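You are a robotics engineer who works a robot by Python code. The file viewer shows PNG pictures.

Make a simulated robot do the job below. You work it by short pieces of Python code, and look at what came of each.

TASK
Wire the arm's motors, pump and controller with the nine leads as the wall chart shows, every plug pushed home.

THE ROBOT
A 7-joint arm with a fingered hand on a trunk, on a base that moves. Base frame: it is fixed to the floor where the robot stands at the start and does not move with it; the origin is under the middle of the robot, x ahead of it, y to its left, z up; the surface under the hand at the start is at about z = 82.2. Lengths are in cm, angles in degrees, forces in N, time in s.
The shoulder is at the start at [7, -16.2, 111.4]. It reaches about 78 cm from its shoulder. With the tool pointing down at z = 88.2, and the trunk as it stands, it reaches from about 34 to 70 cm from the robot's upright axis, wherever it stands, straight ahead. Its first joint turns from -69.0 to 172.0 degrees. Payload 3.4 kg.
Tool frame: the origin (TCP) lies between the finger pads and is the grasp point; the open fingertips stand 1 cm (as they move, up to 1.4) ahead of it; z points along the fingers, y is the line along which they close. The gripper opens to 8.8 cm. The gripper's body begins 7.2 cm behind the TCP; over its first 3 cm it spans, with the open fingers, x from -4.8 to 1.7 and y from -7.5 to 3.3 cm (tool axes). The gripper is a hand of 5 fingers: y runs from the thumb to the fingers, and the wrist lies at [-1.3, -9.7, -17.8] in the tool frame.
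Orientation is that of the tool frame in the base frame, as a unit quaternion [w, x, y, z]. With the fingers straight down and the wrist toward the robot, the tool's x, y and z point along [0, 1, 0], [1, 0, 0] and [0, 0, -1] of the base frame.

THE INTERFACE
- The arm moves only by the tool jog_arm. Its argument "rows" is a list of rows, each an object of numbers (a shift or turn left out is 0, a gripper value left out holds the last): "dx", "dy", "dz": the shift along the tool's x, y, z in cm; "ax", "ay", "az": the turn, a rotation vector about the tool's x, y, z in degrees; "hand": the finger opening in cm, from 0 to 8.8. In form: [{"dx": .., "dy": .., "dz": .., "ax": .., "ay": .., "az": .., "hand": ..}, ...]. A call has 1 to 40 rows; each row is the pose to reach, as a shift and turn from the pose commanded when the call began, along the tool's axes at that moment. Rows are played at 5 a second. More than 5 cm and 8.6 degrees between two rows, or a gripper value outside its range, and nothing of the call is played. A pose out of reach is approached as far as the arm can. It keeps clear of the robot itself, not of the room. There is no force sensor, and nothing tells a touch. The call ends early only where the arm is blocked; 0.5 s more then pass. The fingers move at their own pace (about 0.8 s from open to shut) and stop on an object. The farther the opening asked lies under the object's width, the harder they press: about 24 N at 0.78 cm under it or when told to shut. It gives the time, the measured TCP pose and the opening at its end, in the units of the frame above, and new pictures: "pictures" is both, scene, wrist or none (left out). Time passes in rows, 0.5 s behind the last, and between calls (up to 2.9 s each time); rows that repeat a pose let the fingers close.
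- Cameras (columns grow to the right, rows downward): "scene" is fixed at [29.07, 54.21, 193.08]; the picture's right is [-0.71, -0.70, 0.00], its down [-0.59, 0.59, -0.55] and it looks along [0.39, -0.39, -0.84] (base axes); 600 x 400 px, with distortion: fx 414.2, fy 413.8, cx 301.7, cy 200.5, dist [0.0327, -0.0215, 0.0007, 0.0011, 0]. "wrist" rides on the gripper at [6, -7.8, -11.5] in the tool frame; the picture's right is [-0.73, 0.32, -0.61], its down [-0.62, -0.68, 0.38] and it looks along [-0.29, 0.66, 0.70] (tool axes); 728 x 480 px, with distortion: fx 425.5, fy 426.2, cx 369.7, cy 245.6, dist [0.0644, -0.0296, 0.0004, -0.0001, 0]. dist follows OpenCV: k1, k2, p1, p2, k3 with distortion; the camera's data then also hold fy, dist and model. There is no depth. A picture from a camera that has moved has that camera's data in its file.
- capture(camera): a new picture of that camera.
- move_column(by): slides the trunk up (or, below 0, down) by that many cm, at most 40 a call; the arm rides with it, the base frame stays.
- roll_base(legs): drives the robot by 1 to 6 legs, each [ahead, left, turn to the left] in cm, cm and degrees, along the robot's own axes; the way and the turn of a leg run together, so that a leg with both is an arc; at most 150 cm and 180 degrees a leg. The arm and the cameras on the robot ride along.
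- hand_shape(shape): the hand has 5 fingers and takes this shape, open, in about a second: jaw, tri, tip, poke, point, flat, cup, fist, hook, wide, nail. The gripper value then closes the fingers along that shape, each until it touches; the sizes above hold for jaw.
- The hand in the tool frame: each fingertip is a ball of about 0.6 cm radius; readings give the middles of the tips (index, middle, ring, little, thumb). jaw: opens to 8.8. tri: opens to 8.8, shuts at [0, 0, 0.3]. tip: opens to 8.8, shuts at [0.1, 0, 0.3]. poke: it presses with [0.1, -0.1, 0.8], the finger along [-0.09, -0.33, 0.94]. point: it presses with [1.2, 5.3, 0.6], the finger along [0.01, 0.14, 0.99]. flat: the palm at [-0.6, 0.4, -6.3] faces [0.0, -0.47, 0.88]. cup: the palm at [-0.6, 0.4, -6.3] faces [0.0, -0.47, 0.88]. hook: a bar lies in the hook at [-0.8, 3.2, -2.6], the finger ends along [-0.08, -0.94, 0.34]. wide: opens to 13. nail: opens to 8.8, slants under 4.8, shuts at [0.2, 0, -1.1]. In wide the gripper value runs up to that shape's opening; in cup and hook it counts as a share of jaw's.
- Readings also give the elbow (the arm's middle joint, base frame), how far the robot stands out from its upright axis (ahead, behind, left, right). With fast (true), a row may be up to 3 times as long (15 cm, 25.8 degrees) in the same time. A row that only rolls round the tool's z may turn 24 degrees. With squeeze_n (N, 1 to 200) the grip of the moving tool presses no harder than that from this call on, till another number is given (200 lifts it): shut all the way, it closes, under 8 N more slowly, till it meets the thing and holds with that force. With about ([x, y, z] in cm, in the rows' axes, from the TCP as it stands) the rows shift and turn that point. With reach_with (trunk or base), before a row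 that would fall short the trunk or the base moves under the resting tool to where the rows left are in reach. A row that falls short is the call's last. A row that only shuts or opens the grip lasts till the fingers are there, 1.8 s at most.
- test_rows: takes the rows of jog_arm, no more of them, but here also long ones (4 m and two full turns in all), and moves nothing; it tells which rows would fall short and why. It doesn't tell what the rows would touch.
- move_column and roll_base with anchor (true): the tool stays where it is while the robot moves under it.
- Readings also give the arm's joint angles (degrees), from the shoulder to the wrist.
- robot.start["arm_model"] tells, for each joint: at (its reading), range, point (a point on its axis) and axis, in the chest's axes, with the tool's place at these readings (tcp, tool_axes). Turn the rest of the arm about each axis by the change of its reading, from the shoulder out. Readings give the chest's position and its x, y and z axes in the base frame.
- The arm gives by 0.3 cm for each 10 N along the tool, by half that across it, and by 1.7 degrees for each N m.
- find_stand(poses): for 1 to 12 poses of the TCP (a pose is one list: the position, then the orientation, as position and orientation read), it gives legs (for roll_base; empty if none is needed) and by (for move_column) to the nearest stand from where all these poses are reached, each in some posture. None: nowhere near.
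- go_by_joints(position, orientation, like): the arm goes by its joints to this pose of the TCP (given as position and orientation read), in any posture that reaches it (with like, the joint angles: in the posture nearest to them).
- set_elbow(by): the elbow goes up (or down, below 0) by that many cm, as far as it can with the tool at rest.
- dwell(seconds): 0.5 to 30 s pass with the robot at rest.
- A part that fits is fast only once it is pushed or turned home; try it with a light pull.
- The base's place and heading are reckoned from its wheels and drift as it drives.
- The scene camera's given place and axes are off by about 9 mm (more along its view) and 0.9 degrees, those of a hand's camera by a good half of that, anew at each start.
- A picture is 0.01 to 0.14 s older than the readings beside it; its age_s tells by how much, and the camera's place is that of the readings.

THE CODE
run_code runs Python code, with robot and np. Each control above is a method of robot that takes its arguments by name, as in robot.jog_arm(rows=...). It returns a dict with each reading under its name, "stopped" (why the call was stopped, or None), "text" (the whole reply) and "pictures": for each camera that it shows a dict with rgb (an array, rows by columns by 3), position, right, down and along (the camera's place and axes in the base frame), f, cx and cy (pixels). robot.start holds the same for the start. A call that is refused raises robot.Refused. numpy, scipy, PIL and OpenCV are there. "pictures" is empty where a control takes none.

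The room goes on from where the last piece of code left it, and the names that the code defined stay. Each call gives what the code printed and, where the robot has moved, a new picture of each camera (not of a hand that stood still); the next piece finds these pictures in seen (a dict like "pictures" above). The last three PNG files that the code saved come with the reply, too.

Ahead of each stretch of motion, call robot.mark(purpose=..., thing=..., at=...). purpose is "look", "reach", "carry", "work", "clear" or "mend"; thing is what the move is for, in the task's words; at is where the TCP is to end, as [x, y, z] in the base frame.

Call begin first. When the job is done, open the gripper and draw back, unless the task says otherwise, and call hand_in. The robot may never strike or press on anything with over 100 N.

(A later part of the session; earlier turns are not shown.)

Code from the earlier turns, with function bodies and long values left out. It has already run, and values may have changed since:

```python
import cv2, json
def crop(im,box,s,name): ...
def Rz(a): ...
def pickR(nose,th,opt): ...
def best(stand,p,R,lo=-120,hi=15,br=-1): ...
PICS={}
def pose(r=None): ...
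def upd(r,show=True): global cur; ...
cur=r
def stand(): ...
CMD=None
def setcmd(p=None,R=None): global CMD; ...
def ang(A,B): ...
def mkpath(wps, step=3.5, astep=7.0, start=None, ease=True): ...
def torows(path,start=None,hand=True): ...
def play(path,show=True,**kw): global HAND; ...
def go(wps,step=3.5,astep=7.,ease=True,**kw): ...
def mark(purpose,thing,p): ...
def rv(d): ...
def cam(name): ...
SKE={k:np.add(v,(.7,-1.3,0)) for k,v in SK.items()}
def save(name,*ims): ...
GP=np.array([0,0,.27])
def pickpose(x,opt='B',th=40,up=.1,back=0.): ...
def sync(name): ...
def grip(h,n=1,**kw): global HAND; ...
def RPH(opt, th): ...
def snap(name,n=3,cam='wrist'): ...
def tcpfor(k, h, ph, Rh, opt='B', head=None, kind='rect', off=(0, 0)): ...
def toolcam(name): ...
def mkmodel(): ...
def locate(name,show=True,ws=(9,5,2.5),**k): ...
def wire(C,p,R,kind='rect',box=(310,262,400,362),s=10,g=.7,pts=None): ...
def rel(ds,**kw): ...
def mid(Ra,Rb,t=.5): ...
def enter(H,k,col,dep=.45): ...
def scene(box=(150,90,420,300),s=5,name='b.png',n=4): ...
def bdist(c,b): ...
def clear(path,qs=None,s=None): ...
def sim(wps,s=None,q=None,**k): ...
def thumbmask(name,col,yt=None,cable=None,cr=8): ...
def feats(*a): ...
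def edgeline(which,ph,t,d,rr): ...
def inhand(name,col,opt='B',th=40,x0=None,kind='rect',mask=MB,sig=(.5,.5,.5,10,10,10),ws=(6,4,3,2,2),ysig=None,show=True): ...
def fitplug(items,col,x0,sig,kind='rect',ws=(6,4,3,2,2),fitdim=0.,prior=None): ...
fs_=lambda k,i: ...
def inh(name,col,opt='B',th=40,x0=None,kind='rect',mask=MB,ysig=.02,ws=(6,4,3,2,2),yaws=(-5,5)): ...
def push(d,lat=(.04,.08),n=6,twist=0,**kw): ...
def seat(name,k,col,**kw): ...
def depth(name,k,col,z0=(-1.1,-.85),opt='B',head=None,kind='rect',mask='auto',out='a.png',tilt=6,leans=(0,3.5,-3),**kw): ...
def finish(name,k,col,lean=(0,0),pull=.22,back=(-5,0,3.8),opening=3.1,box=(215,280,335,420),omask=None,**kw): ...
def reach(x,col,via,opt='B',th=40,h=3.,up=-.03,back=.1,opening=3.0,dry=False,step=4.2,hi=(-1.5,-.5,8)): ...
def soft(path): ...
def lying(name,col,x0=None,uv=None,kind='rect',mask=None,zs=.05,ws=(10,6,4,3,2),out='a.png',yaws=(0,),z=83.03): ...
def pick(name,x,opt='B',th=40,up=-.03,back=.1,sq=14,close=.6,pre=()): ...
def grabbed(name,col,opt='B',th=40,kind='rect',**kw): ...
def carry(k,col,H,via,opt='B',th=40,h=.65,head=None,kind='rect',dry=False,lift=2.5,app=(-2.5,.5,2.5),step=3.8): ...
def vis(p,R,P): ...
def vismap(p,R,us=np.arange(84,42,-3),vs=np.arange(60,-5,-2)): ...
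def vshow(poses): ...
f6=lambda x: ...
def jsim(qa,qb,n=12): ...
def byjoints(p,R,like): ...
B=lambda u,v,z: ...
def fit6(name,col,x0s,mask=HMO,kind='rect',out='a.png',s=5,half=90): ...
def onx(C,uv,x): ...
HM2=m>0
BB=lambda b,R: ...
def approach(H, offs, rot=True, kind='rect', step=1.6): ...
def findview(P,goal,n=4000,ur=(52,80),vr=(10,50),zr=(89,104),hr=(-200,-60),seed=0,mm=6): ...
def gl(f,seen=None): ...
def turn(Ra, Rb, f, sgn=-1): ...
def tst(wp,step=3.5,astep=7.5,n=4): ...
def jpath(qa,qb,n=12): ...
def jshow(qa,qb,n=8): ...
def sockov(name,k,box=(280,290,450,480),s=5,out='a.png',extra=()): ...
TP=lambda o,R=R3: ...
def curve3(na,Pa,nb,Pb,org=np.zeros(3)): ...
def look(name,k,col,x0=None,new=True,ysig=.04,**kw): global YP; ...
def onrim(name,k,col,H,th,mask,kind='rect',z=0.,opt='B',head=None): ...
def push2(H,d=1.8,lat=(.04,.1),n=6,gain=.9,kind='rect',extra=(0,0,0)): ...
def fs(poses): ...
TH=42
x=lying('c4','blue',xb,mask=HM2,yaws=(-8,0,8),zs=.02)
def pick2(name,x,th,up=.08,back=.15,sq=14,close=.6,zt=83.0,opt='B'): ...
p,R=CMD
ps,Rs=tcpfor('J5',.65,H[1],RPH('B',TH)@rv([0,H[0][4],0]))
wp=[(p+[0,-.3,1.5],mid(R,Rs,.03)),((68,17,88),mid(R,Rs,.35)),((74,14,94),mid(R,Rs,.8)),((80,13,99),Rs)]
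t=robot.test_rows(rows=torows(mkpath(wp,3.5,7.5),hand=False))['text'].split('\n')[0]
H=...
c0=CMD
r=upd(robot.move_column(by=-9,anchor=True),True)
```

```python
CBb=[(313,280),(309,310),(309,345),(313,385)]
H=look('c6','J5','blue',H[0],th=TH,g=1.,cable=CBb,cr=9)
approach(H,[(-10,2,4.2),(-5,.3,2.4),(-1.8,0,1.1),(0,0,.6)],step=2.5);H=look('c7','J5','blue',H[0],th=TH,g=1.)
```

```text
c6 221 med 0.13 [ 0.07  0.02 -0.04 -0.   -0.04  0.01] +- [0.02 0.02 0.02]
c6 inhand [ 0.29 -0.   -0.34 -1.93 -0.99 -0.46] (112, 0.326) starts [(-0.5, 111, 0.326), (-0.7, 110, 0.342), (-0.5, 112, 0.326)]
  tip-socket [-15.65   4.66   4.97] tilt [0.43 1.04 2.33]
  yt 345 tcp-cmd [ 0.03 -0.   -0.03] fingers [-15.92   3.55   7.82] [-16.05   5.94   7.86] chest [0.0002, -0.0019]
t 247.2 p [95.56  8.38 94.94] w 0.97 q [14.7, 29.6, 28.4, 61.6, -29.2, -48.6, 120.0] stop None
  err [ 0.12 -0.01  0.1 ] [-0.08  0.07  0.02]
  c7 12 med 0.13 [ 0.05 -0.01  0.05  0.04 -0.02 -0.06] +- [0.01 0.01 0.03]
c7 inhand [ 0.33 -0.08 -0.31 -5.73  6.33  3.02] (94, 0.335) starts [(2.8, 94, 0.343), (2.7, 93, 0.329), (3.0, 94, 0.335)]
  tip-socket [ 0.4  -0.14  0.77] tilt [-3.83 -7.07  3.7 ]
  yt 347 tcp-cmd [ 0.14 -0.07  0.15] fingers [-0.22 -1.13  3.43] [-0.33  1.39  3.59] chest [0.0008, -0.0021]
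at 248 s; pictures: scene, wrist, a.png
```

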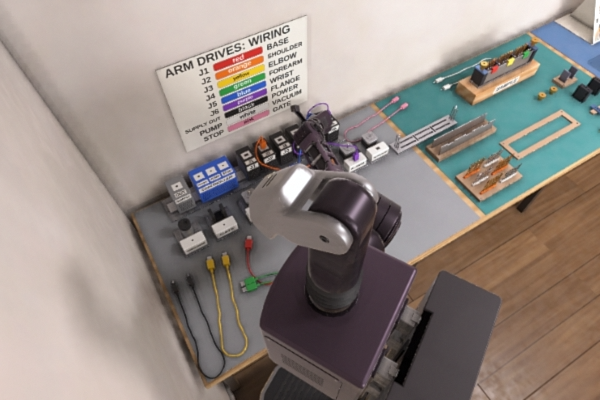

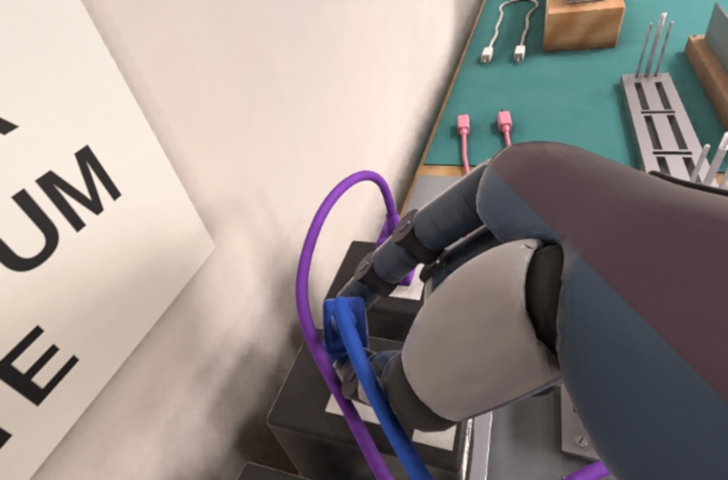

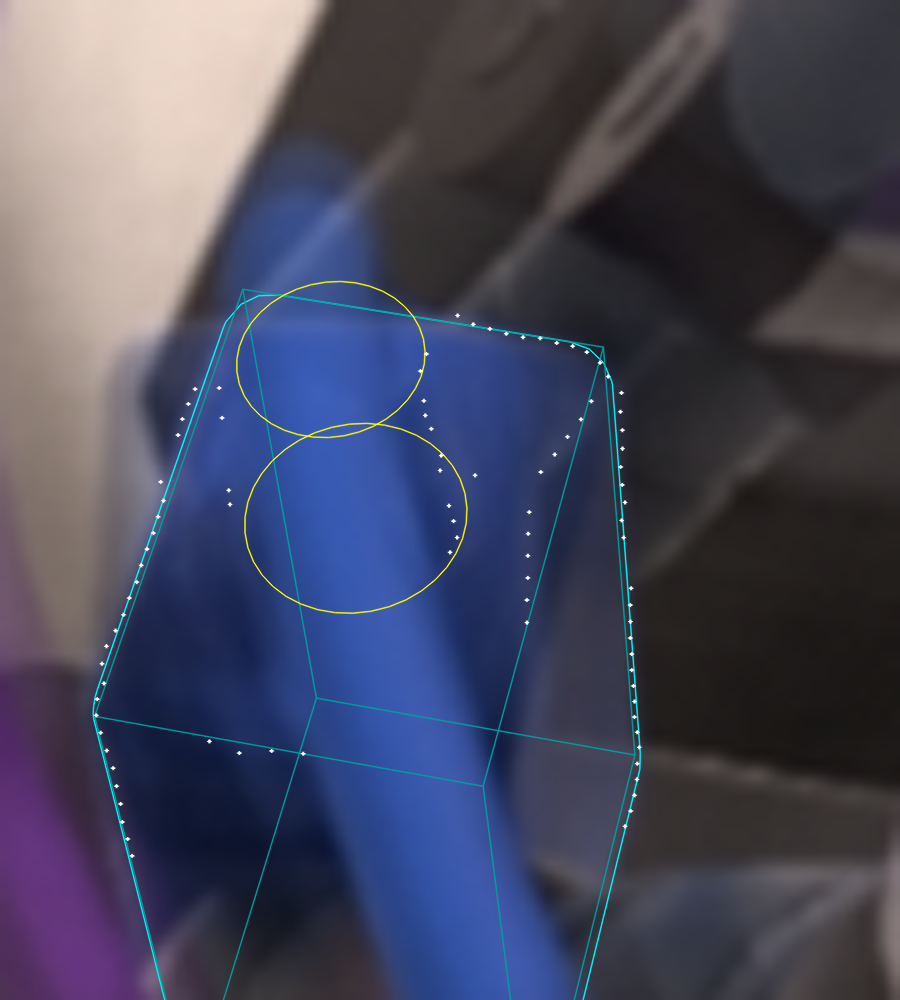

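```python
mark('mend','blue lead plug',CMD[0]+[-3.5,2.5,1.5]);rel([(-1.2,.7,.7),(-2.6,1.8,1.3),(-3.5,2.5,1.5)]);snap('c8');crop(PICS['c8']['rgb'],(270,230,450,430),5,'a.png');print(PICS['c8']['tips'][[0,4]])
im=scene((220,100,380,310),5,'b.png')
```

```text
t 249.3 p [91.97 10.72 96.37] w 0.59 q [6.3, 25.5, 29.5, 79.3, -26.8, -58.0, 117.6] stop None
  err [ 0.03 -0.17  0.03] [-0.08  0.07  0.02]
[[ 0.06  1.08  0.42]
 [-0.21 -1.47  0.35]]
at 249 s; pictures: scene, wrist, a.png, b.png
```

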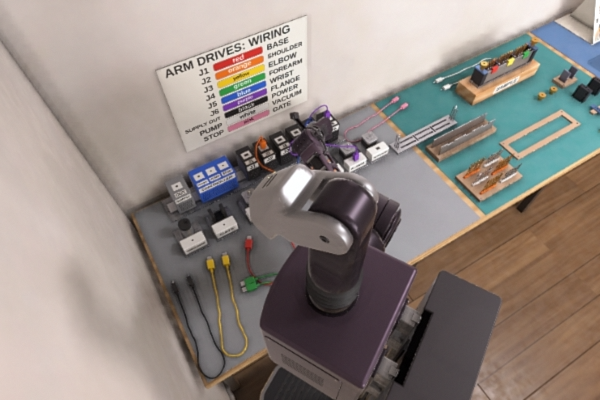

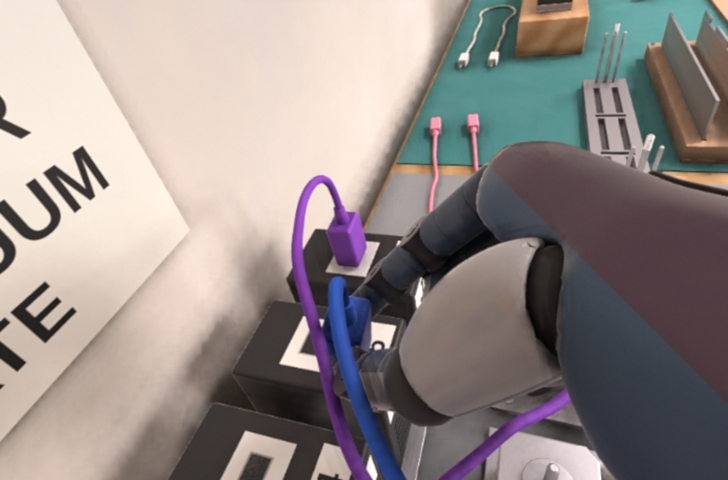

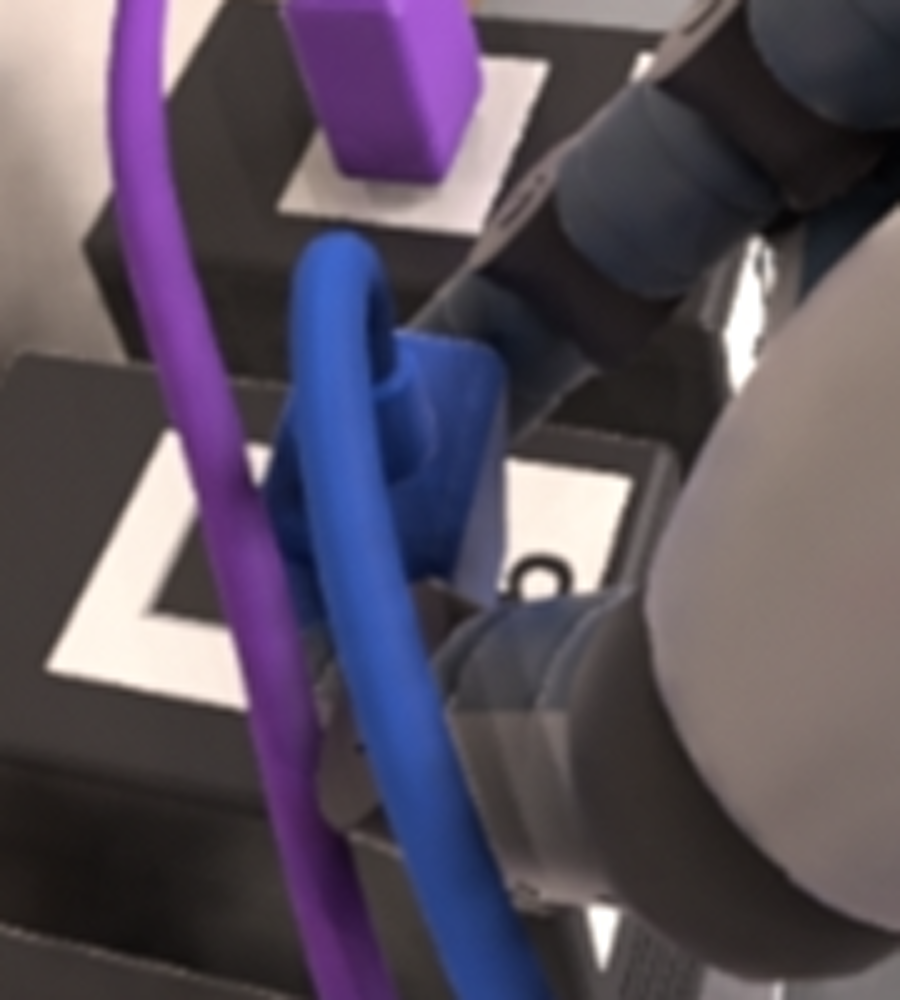

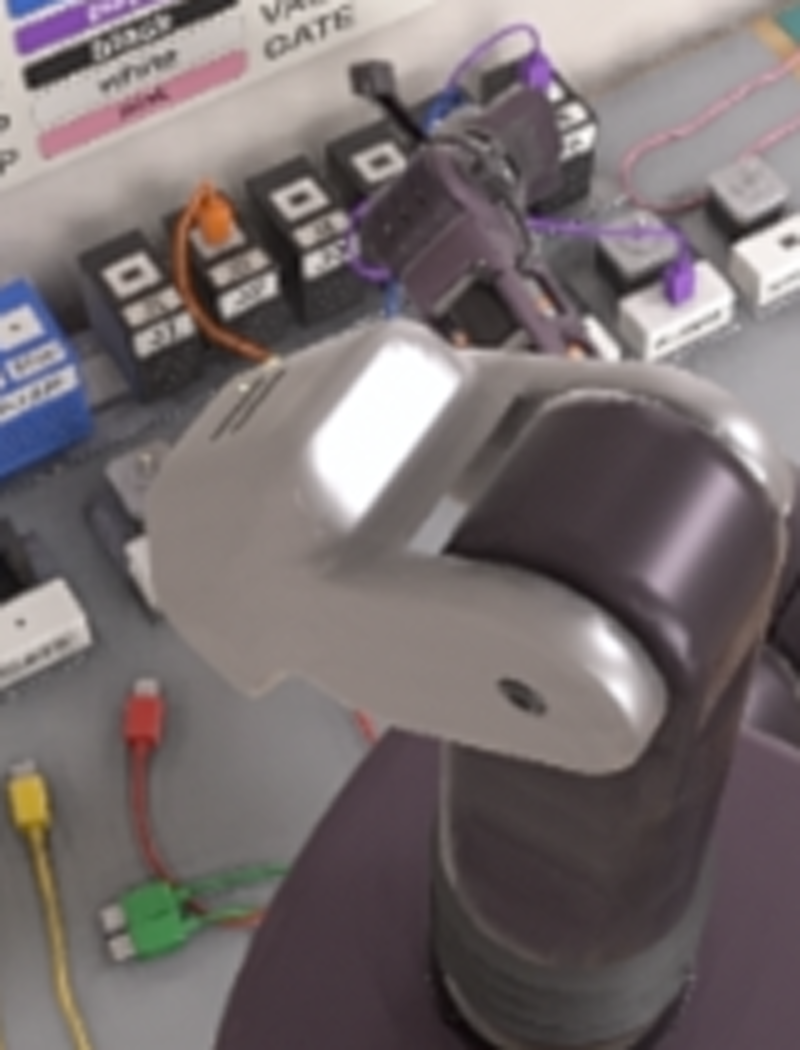

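```python
s=stand()
for dz in(0,-5,-8,-11):
    s2=(s[0],s[1],s[2],s[3]+dz);print(dz,best(s2,*CMD,hi=10),best(s2,*tcpfor('J5',0,GP,RPH('B',48)),hi=10)[0])
CBb=[(338,287),(338,310),(341,340),(349,370),(360,400)]
m=thumbmask('c8','blue',348,CBb,11)[0];m2=np.zeros((480,728),np.uint8);cv2.polylines(m2,[np.array([(305,300),(316,335),(326,370)],np.int32)],False,1,18);m|=m2>0
locate('c8');H=look('c8','J5','blue',H[0]+[0,0,0,0,4,0],th=TH,g=.8,new=False,mask=m)
```

```text
0 (np.float64(34.14367594253772), array([ 19.28,  11.14,  51.59,  78.94, -35.69, -46.32,  93.87]), np.float64(10.0)) 38.27628192973684
-5 (np.float64(25.882122219085545), array([ 20.76,  11.79,  50.73,  87.68, -32.14, -55.12,  87.25]), np.float64(10.0)) 28.92892020531641
-8 (np.float64(20.71717615485813), array([ 22.16,  12.72,  50.04,  91.91, -30.89, -60.28,  84.05]), np.float64(10.0)) 23.71269966301101
-11 (np.float64(4.548586381612779), array([  5.16,  81.45, -26.57,  95.44,  17.69, -76.37, 167.45]), np.float64(-100.0)) 18.73936160999802
  c8 68 med 0.22 [ 0.04 -0.13 -0.    0.02 -0.08 -0.03] +- [0.01 0.01 0.02]
c8 inhand [ 0.47 -0.12 -0.37 -5.81  6.66 -0.11] (69, 0.249) starts [(0.8, 70, 0.289), (-0.6, 72, 0.326), (-0.1, 69, 0.249)]
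  tip-socket [-3.1   2.32  2.04] tilt [-0.74 -7.54  3.84]
  yt None tcp-cmd [ 0.06 -0.27  0.06] fingers [-3.72  1.16  4.93] [-3.82  3.72  4.75] chest [0.0007, -0.0022]
at 249 s; pictures: a.png
```

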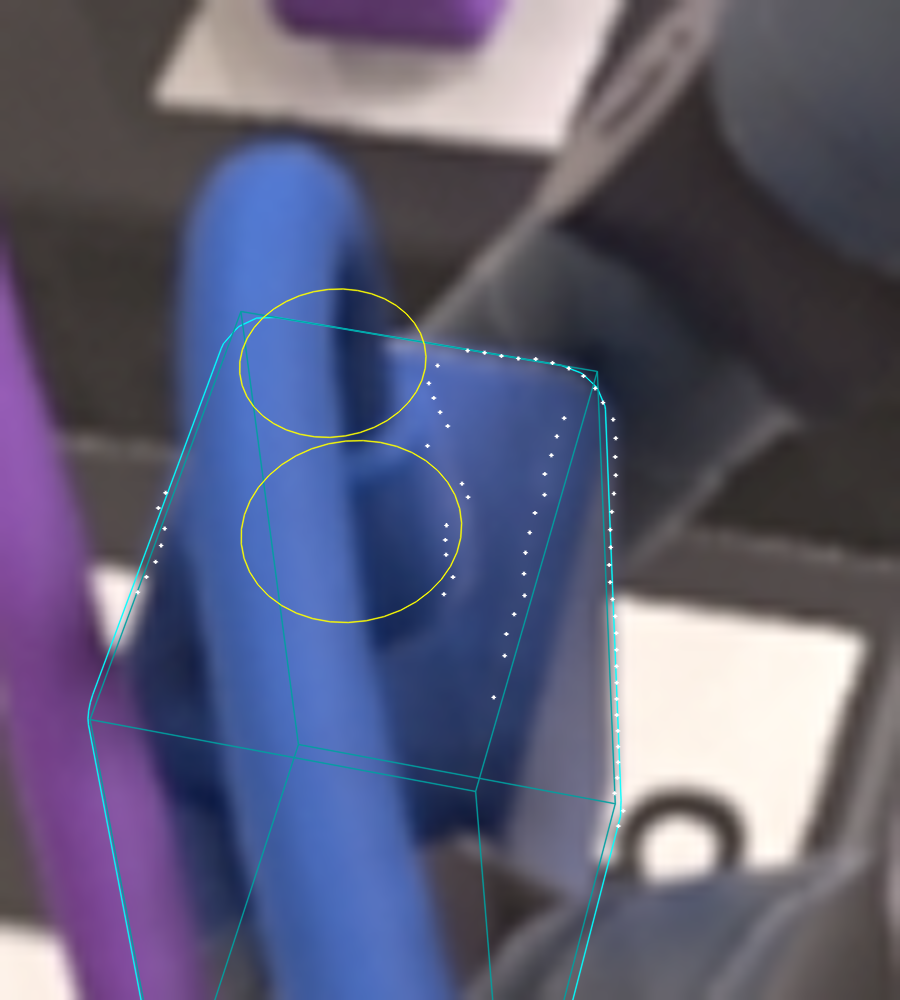

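```python
mark('look','blue lead',CMD[0]);c0=CMD;r=upd(robot.move_column(by=-7,anchor=True),True);print(r['stopped'],stand());setcmd();print(CMD[0]-c0[0],ang(CMD[1],c0[1]))
im=scene((240,110,370,260),7,'b.png',n=6)
```

```text
t 251.2 p [92.02 10.8  96.43] w 0.29 q [6.8, 28.9, 30.4, 90.5, -20.9, -69.5, 110.3] stop None
None (np.float64(26.62854599465511), np.float64(44.7229319053496), 28.200000000000003, np.float64(126.39))
[ 0.08 -0.09  0.09] 0.10530966262964478
at 252 s; pictures: scene, wrist, b.png
```

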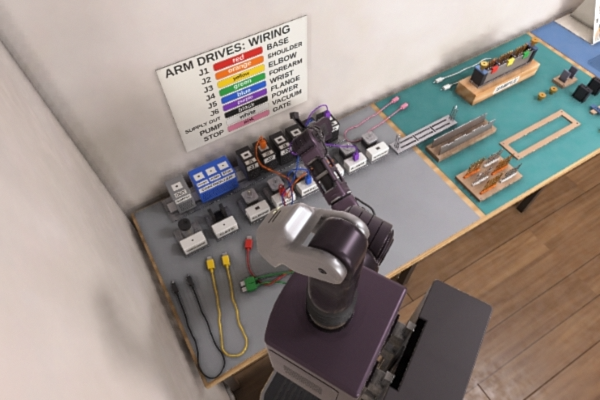

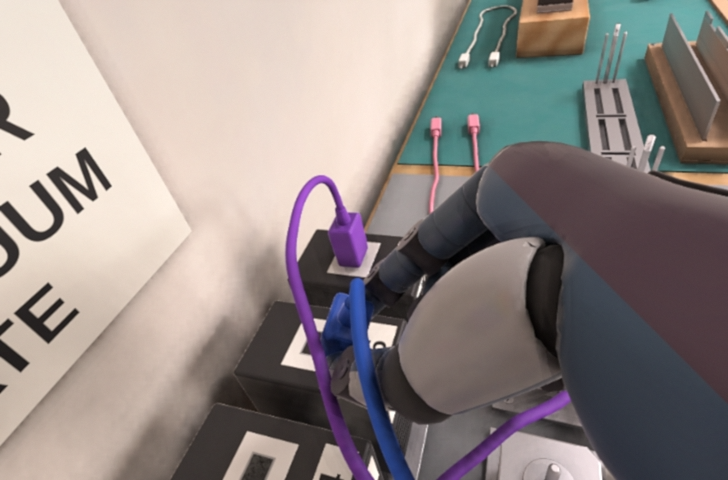

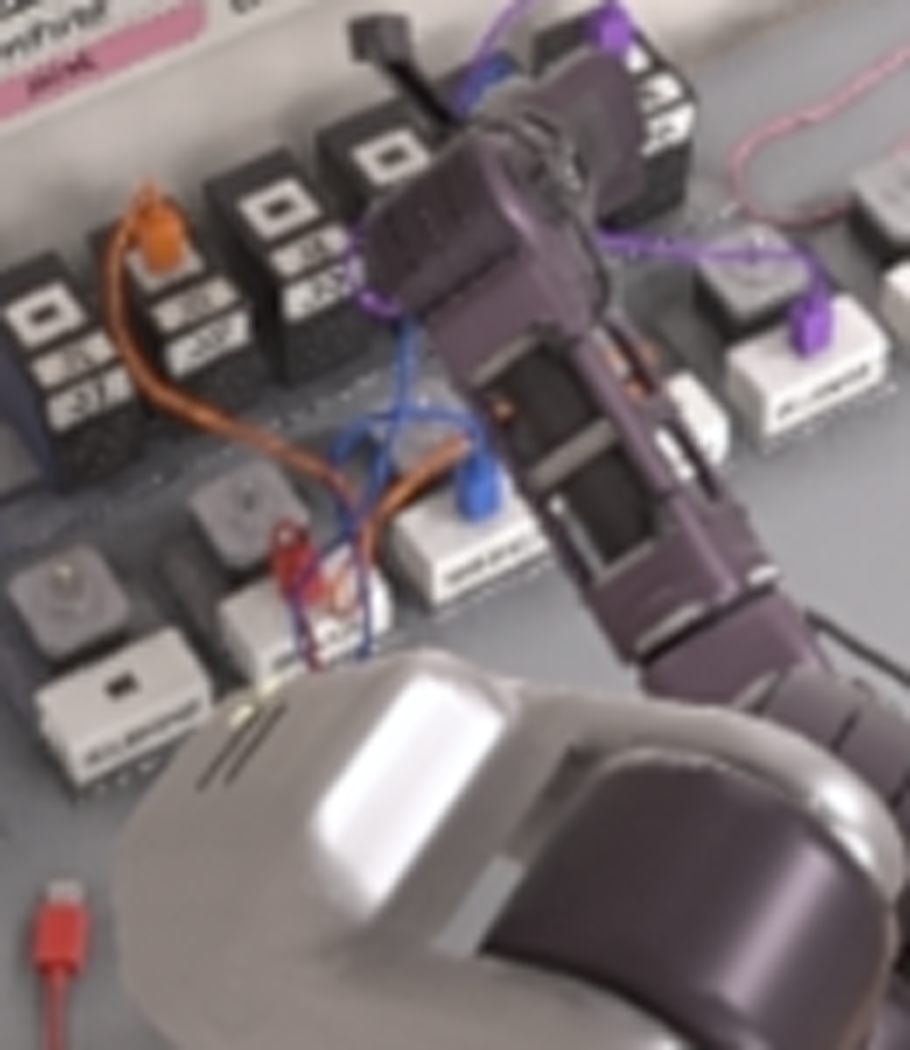

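```python
snap('c9',n=1);crop(((PICS['c9']['rgb']/255)**.7*255).astype(np.uint8),(280,250,430,420),6,'a.png');print(PICS['c9']['tips'][[0,4]],cur['gripper_width'])
```

```text
[[ 0.07  1.1   0.51]
 [-0.13 -1.59  0.32]] 0.29
at 255 s; pictures: a.png
```

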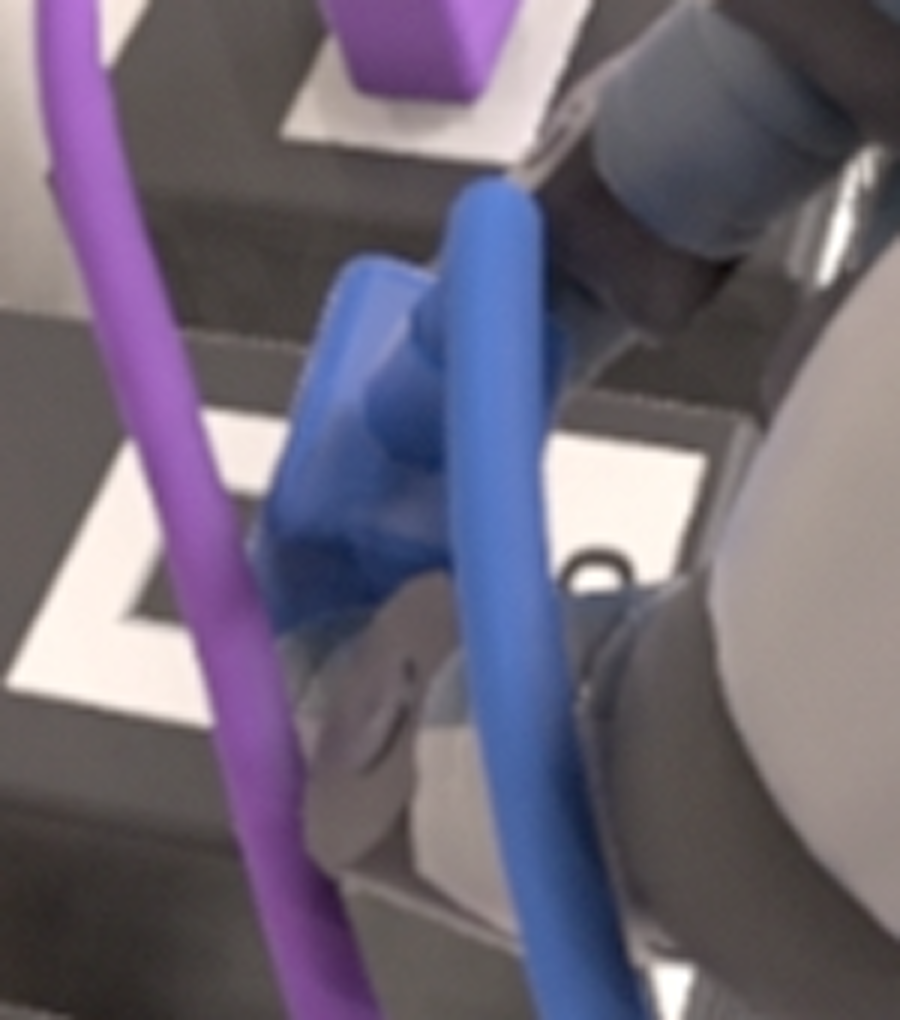

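```python
p,R=CMD;Re=pickR(-95,35,'B')
wp=[((88,9,98.5),R),((83,5,101),mid(R,Re,.15)),((76,-1,99),mid(R,Re,.5)),((69,-8,92),mid(R,Re,.9)),((66,-15,87.5),Re)]
tst(wp+[((67,-4,84),pickR(-97,42,'B'))],3,7)
print([round(float(best((s[0],s[1],s[2],z),*pickpose([67,-3,83,-100],'B',42))[0])) for z in(126.4,130,133)])
```

```text
sim: 26 rows worst 0.0 0.0 min margin 4.5 max step 8.0 end [-40.  26.  44.  96.  -4. -46.   8.] -66
clear: {'table': (2.3, 'thb2', 25)}
every row is in reach
  best margins [19, 15, 10, 11, 15, 17, 20, 23, 27, 31, 36, 39, 38]
   [  3.  30.  32.  95. -18. -72. 109.] -26
   [-15.  35.  44. 109.  -3. -76.  94.] -39
   [-30.  37.  54. 111.   9. -70.  70.] -50
   [-43.  36.  59. 107.  19. -61.  42.] -61
   [-53.  37.  56.  99.  23. -47.  17.] -75
   [-57.  42.  49.  76.  31. -26.   0.] -90
   [-43.  29.  46.  90.   4. -40.   6.] -71
[33, 39, 40]
at 258 s; pictures: scene, wrist
```

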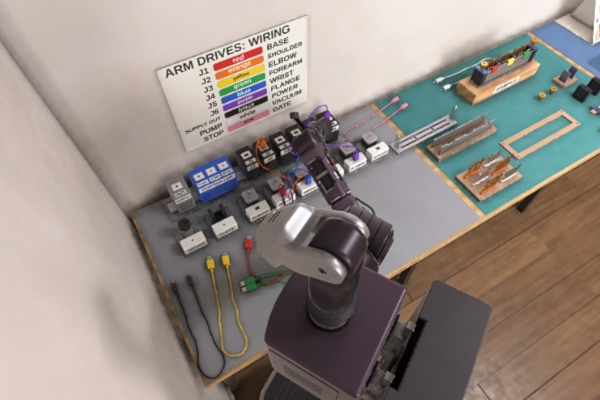

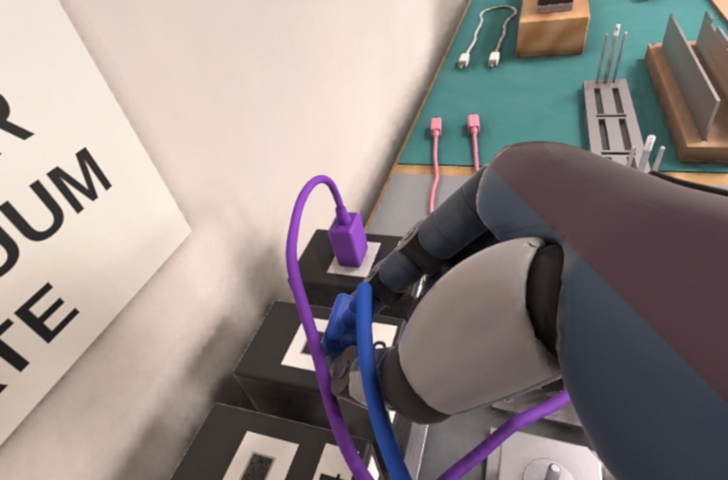

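```python
mark('mend','blue lead plug',(66,-15,87.5));go(wp[:4],3,7);snap('c10',n=1);im=scene((220,110,420,310),5,'b.png',n=3)
```

```text
t 263.2 p [68.84 -8.17 91.99] w 0.26 q [-51.0, 34.9, 57.4, 97.5, 23.9, -47.1, 9.8] stop None
  err [-0.16 -0.17 -0.01] [ 0.23 -0.31 -0.22]
at 264 s; pictures: scene, wrist, b.png
```

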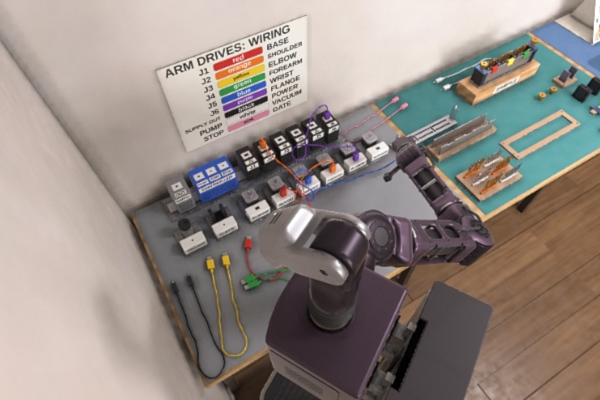

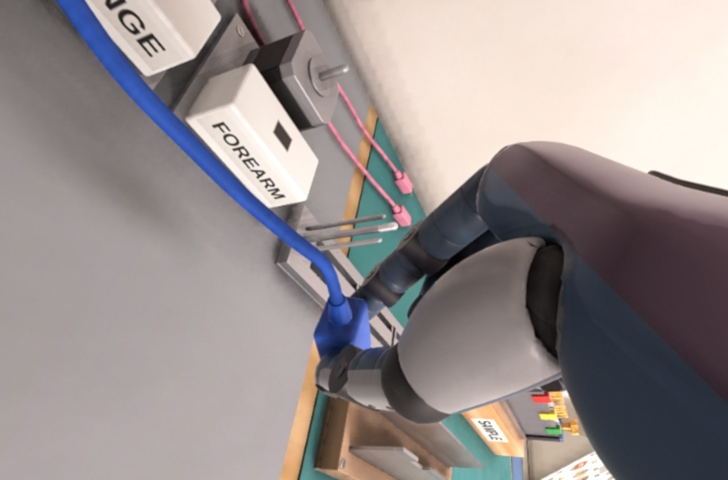

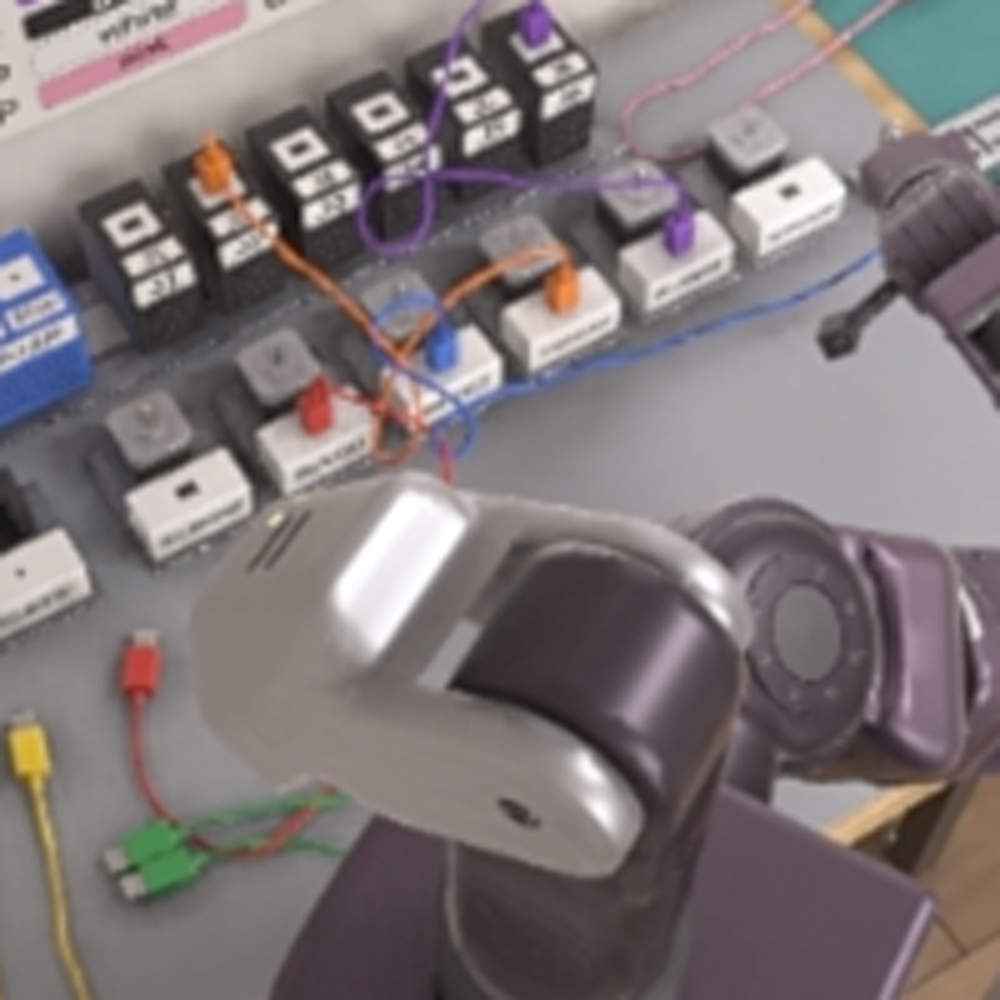

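```python
go([wp[4]],2,5);snap('c11',n=1);im=scene((220,110,420,310),5,'b.png',n=3)
```

```text
t 265.2 p [ 66.04 -15.15  87.55] w 0.26 q [-54.4, 39.9, 52.5, 76.7, 33.7, -29.0, -7.4] stop None
  err [ 0.04 -0.15  0.05] [-0.14 -0.21 -0.02]
at 265 s; pictures: scene, wrist, b.png
```

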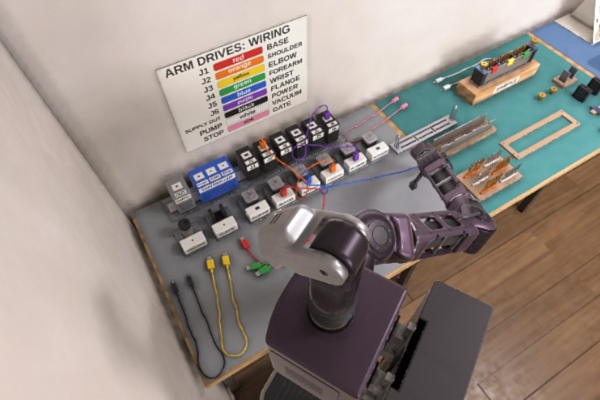

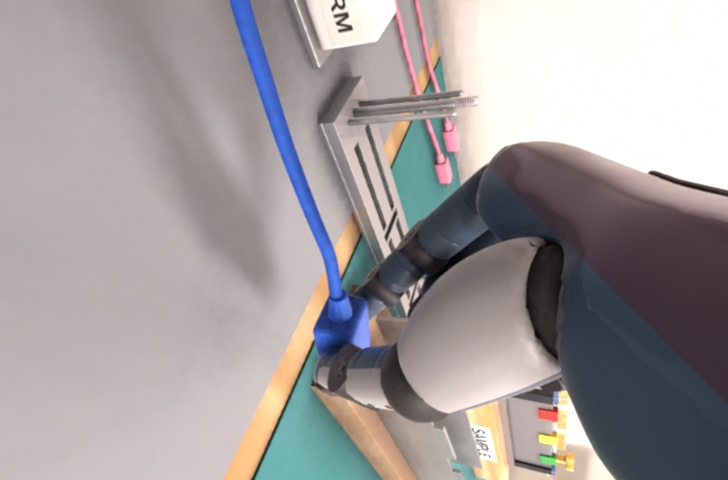

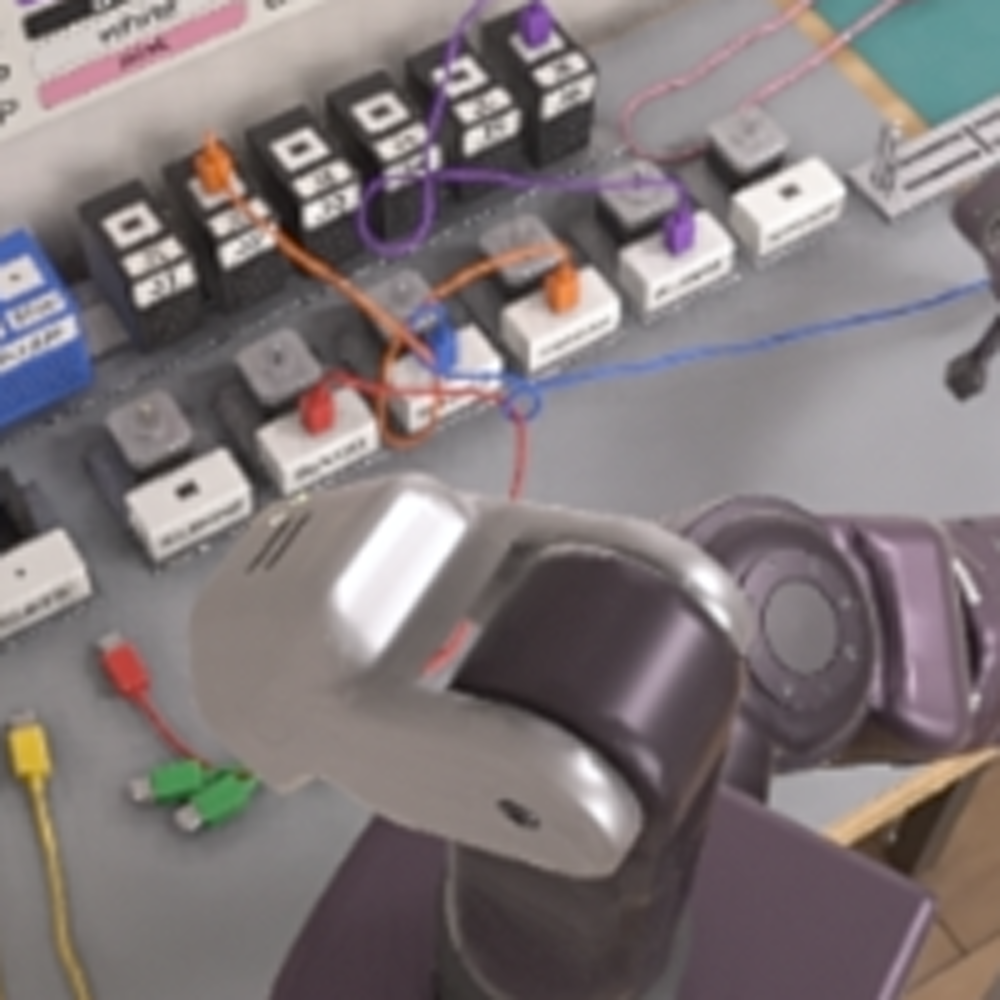

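```python
m=thumbmask('c11','blue')[0];YP=-.1;h=inh('c11','blue','B',TH,np.array([.45,-.1,-.35,0,8,0]),'rect',m,.04,ws=(8,6,4,3,2));save('b.png',wire(toolcam('c11'),h[1],h[2],pts=h[3],g=1.))
Rw=Rz(-102);R=Rw@h[2].T;pd=np.array([67.3,-4.5,83.12])-R@h[1];print(R[:,2],R[:,1],pd)
Rq=mid(R,pickR(-102,42,'B'),.5);pd=np.array([67.3,-4.5,83.15])-Rq@h[1]
wp=[((66.8,-9,85.5),Rq),(pd+[0,0,.7],Rq),(pd,Rq)];sim(wp,step=2,astep=6)
if abs(Rq[2,2])>.55:
    play(soft(mkpath(wp,2,6)));R2=pickR(-102,42,'B');play([(pd,Rq,3.),(pd+[0,0,1],mid(Rq,R2),3.),(pd+[0,0,2.2],R2,3.)]);snap('c12')
```

```text
c11 inhand [ 0.35 -0.13 -0.49 -1.16  6.07  1.12] (109, 0.184) starts [(1.1, 108, 0.194), (1.1, 109, 0.184), (1.5, 108, 0.189)]
[-0.15 -0.73 -0.67] [ 0.97 -0.23  0.02] [67.55 -3.94 83.76]
sim: 7 rows worst 0.0 0.0 min margin 16.5 max step 11.0 end [-34.  25.  42.  95. -12. -52.  12.] -60
clear: {'table': (2.0, 'thb2', 6)}
t 267.3 p [67.56 -4.04 83.83] w 0.28 q [-30.3, 21.0, 46.5, 95.1, -12.2, -50.9, 4.3] stop None
  err [ 0.01 -0.06  0.01] [-0.   -0.33 -0.15]
t 269.3 p [67.49 -3.9  86.04] w 2.86 q [-33.4, 22.9, 48.4, 99.7, -4.5, -55.0, 2.1] stop None
  err [-0.05  0.08  0.02] [-0.06 -0.02 -0.22]
at 269 s; pictures: scene, wrist, b.png
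```

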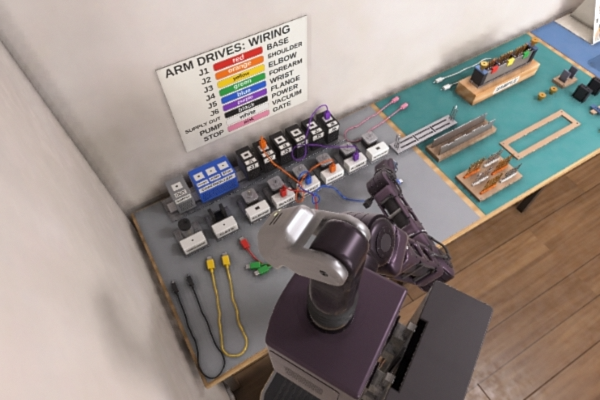

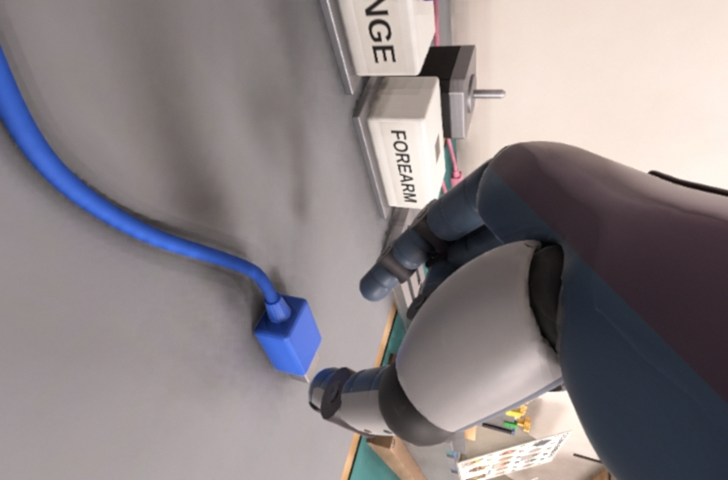

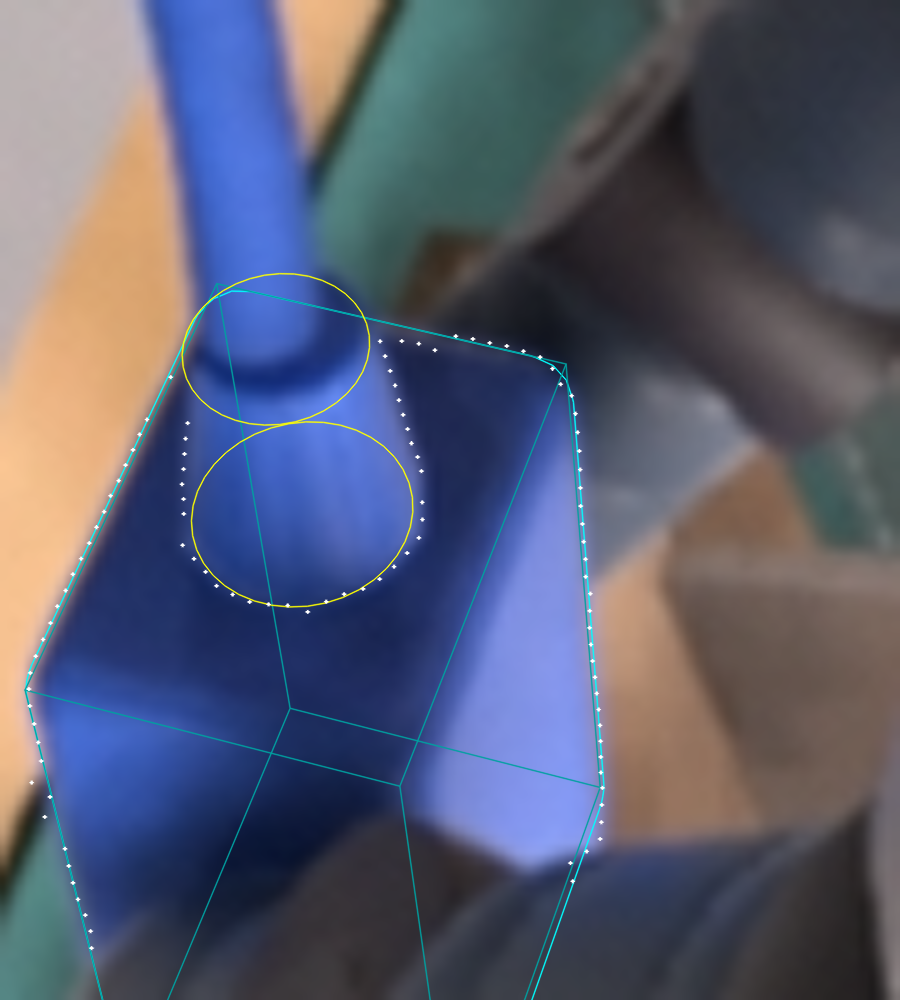

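```python
locate('c12');x=lying('c12','blue',-100,uv=(289,337),mask=HM2,yaws=(-10,0,10));TH=40
mark('reach','blue lead plug',pickpose(x,'B',TH)[0])
if pick2('c12',x,TH,up=.0,back=.1): YP=0.;H=grabbed('c12g','blue',th=TH)
```

```text
c12 11 med 0.07 [-0.01  0.01 -0.09  0.    0.03  0.  ] +- [0.07 0.05 0.03]
c12 blue [  67.07   -4.96   82.9  -100.09] (160, 0.377) [0.01 0.02 0.01 0.18] [(-100, (160, 0.377)), (-100, (160, 0.388)), (-100, (160, 0.387))]
t 270.3 p [67.14 -4.64 83.29] w 2.86 q [-34.2, 22.7, 48.1, 94.0, -1.7, -47.3, 1.6] stop None
  err [ 0.06 -0.08  0.11] [ 0.18 -0.33 -0.15]
t 271.7 p [67.16 -4.64 83.32] w 1.32 q [-34.2, 22.8, 48.1, 94.1, -1.7, -47.3, 1.5] stop None
  tips [-0.01, 1.21, 0.38] [0.06, -1.33, 0.15]
  shift [ 0.08 -0.08  0.14]
c12g inhand [-0.03 -0.01 -0.08 -1.53  3.16 -0.48] (106, 0.287) starts [(-0.5, 106, 0.287), (-0.5, 106, 0.289), (-0.4, 106, 0.288)]
at 272 s; pictures: scene, wrist, a.png, b.png
```

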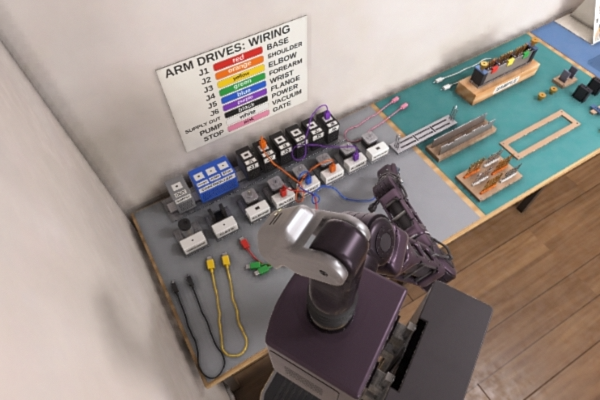

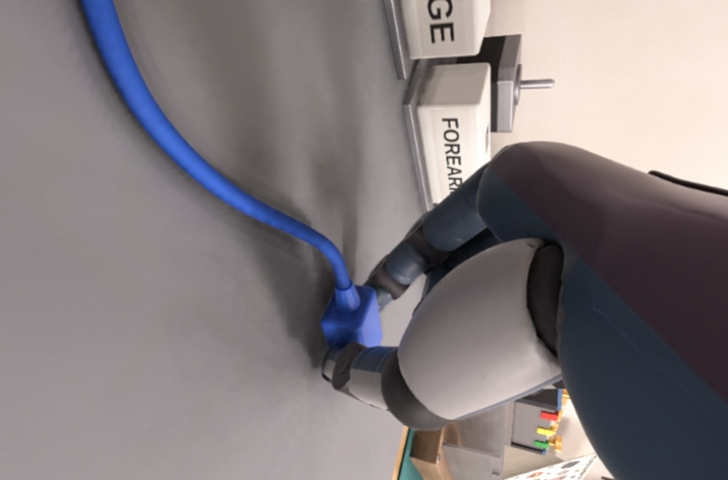

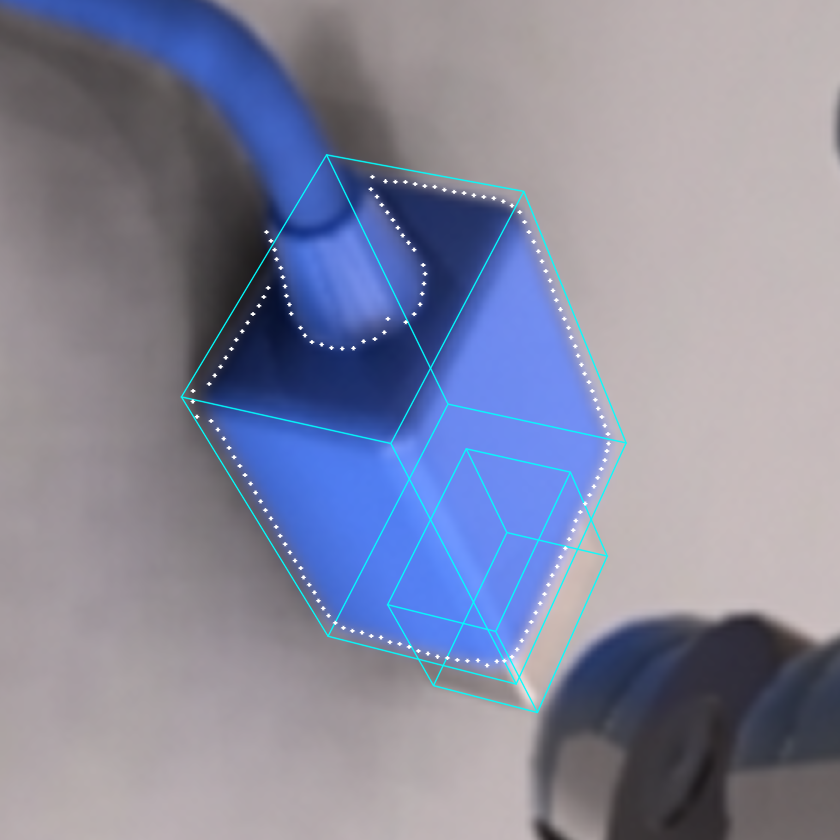

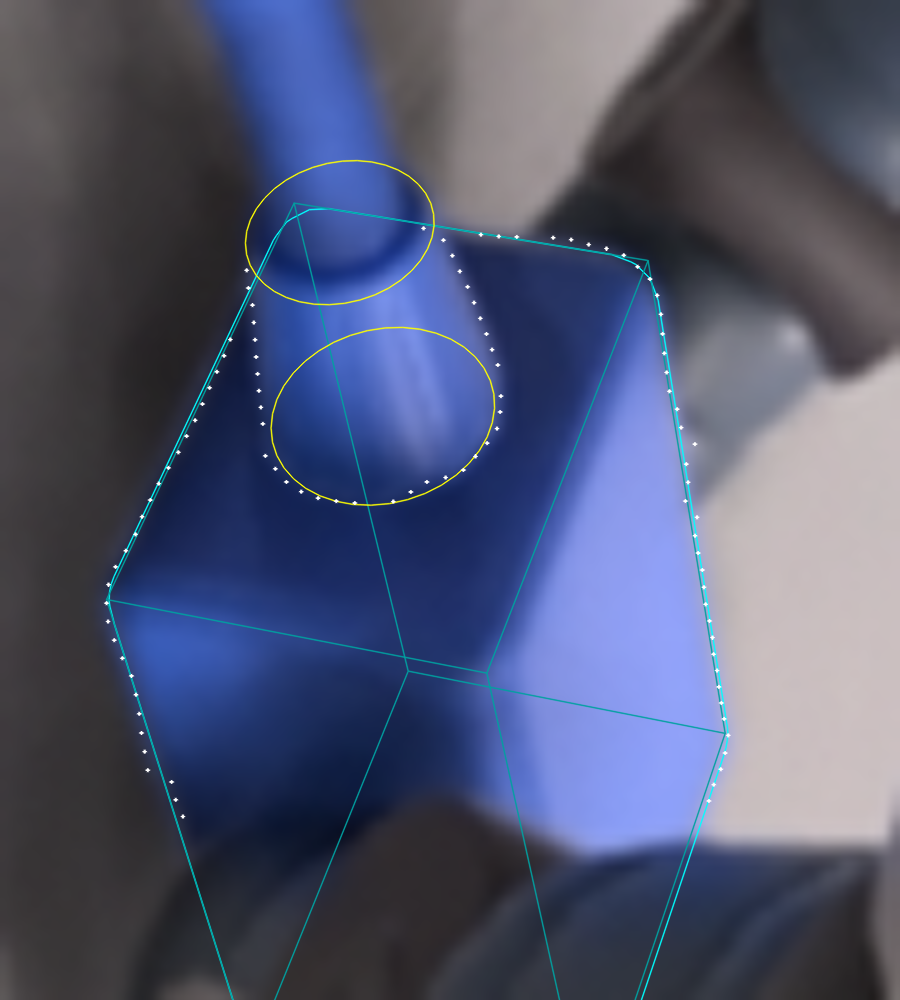

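```python
p,R=CMD;ps,Rs=tcpfor('J5',.6,H[1],RPH('B',TH)@rv([0,H[0][4]+2,0]))
wp=[(p+[0,.3,2],R),((70,2,92),mid(R,Rs,.35)),((77,9,100),mid(R,Rs,.8)),((86,11,99.5),Rs),(ps+[-5.3,.5,1.9],Rs),(ps+[-3,.2,.9],Rs)]
t=robot.test_rows(rows=torows(mkpath(wp+[(ps,Rs)],3.5,7.5),hand=False))['text'].split('\n')[0];print(t);o=sim(wp+[(ps,Rs)],step=3.5,astep=7.5)
if t.startswith('every'):
    mark('carry','blue lead plug to J5',ps);play(soft(mkpath(wp,3.5,7.5)));H=look('c13','J5','blue',H[0],th=TH,g=1.)
```

```text
every row is in reach
sim: 21 rows worst 0.0 0.0 min margin 0.0 max step 14.0 end [ 30.  19.  54.  73. -32. -52.  81.] 15
clear: {}
t 277.1 p [92.77  8.35 95.58] w 1.32 q [36.2, 9.5, 68.2, 84.7, -33.2, -49.6, 61.4] stop None
  err [ 0.02 -0.2   0.17] [-0.09 -0.38 -0.16]
  c13 33 med 0.14 [ 0.03  0.05 -0.02  0.06 -0.07 -0.01] +- [0.01 0.01 0.02]
c13 inhand [-0.13 -0.02 -0.1  -0.51  2.95 -0.5 ] (124, 0.323) starts [(-0.5, 126, 0.347), (-0.5, 126, 0.353), (-0.5, 124, 0.323)]
  tip-socket [-3.01 -0.03  1.72] tilt [0.54 1.8  0.31]
  yt 344 tcp-cmd [ 0.04 -0.26  0.12] fingers [-2.92 -1.31  4.05] [-2.99  1.22  4.21] chest [0.0009, -0.0019]
at 277 s; pictures: scene, wrist, a.png
```

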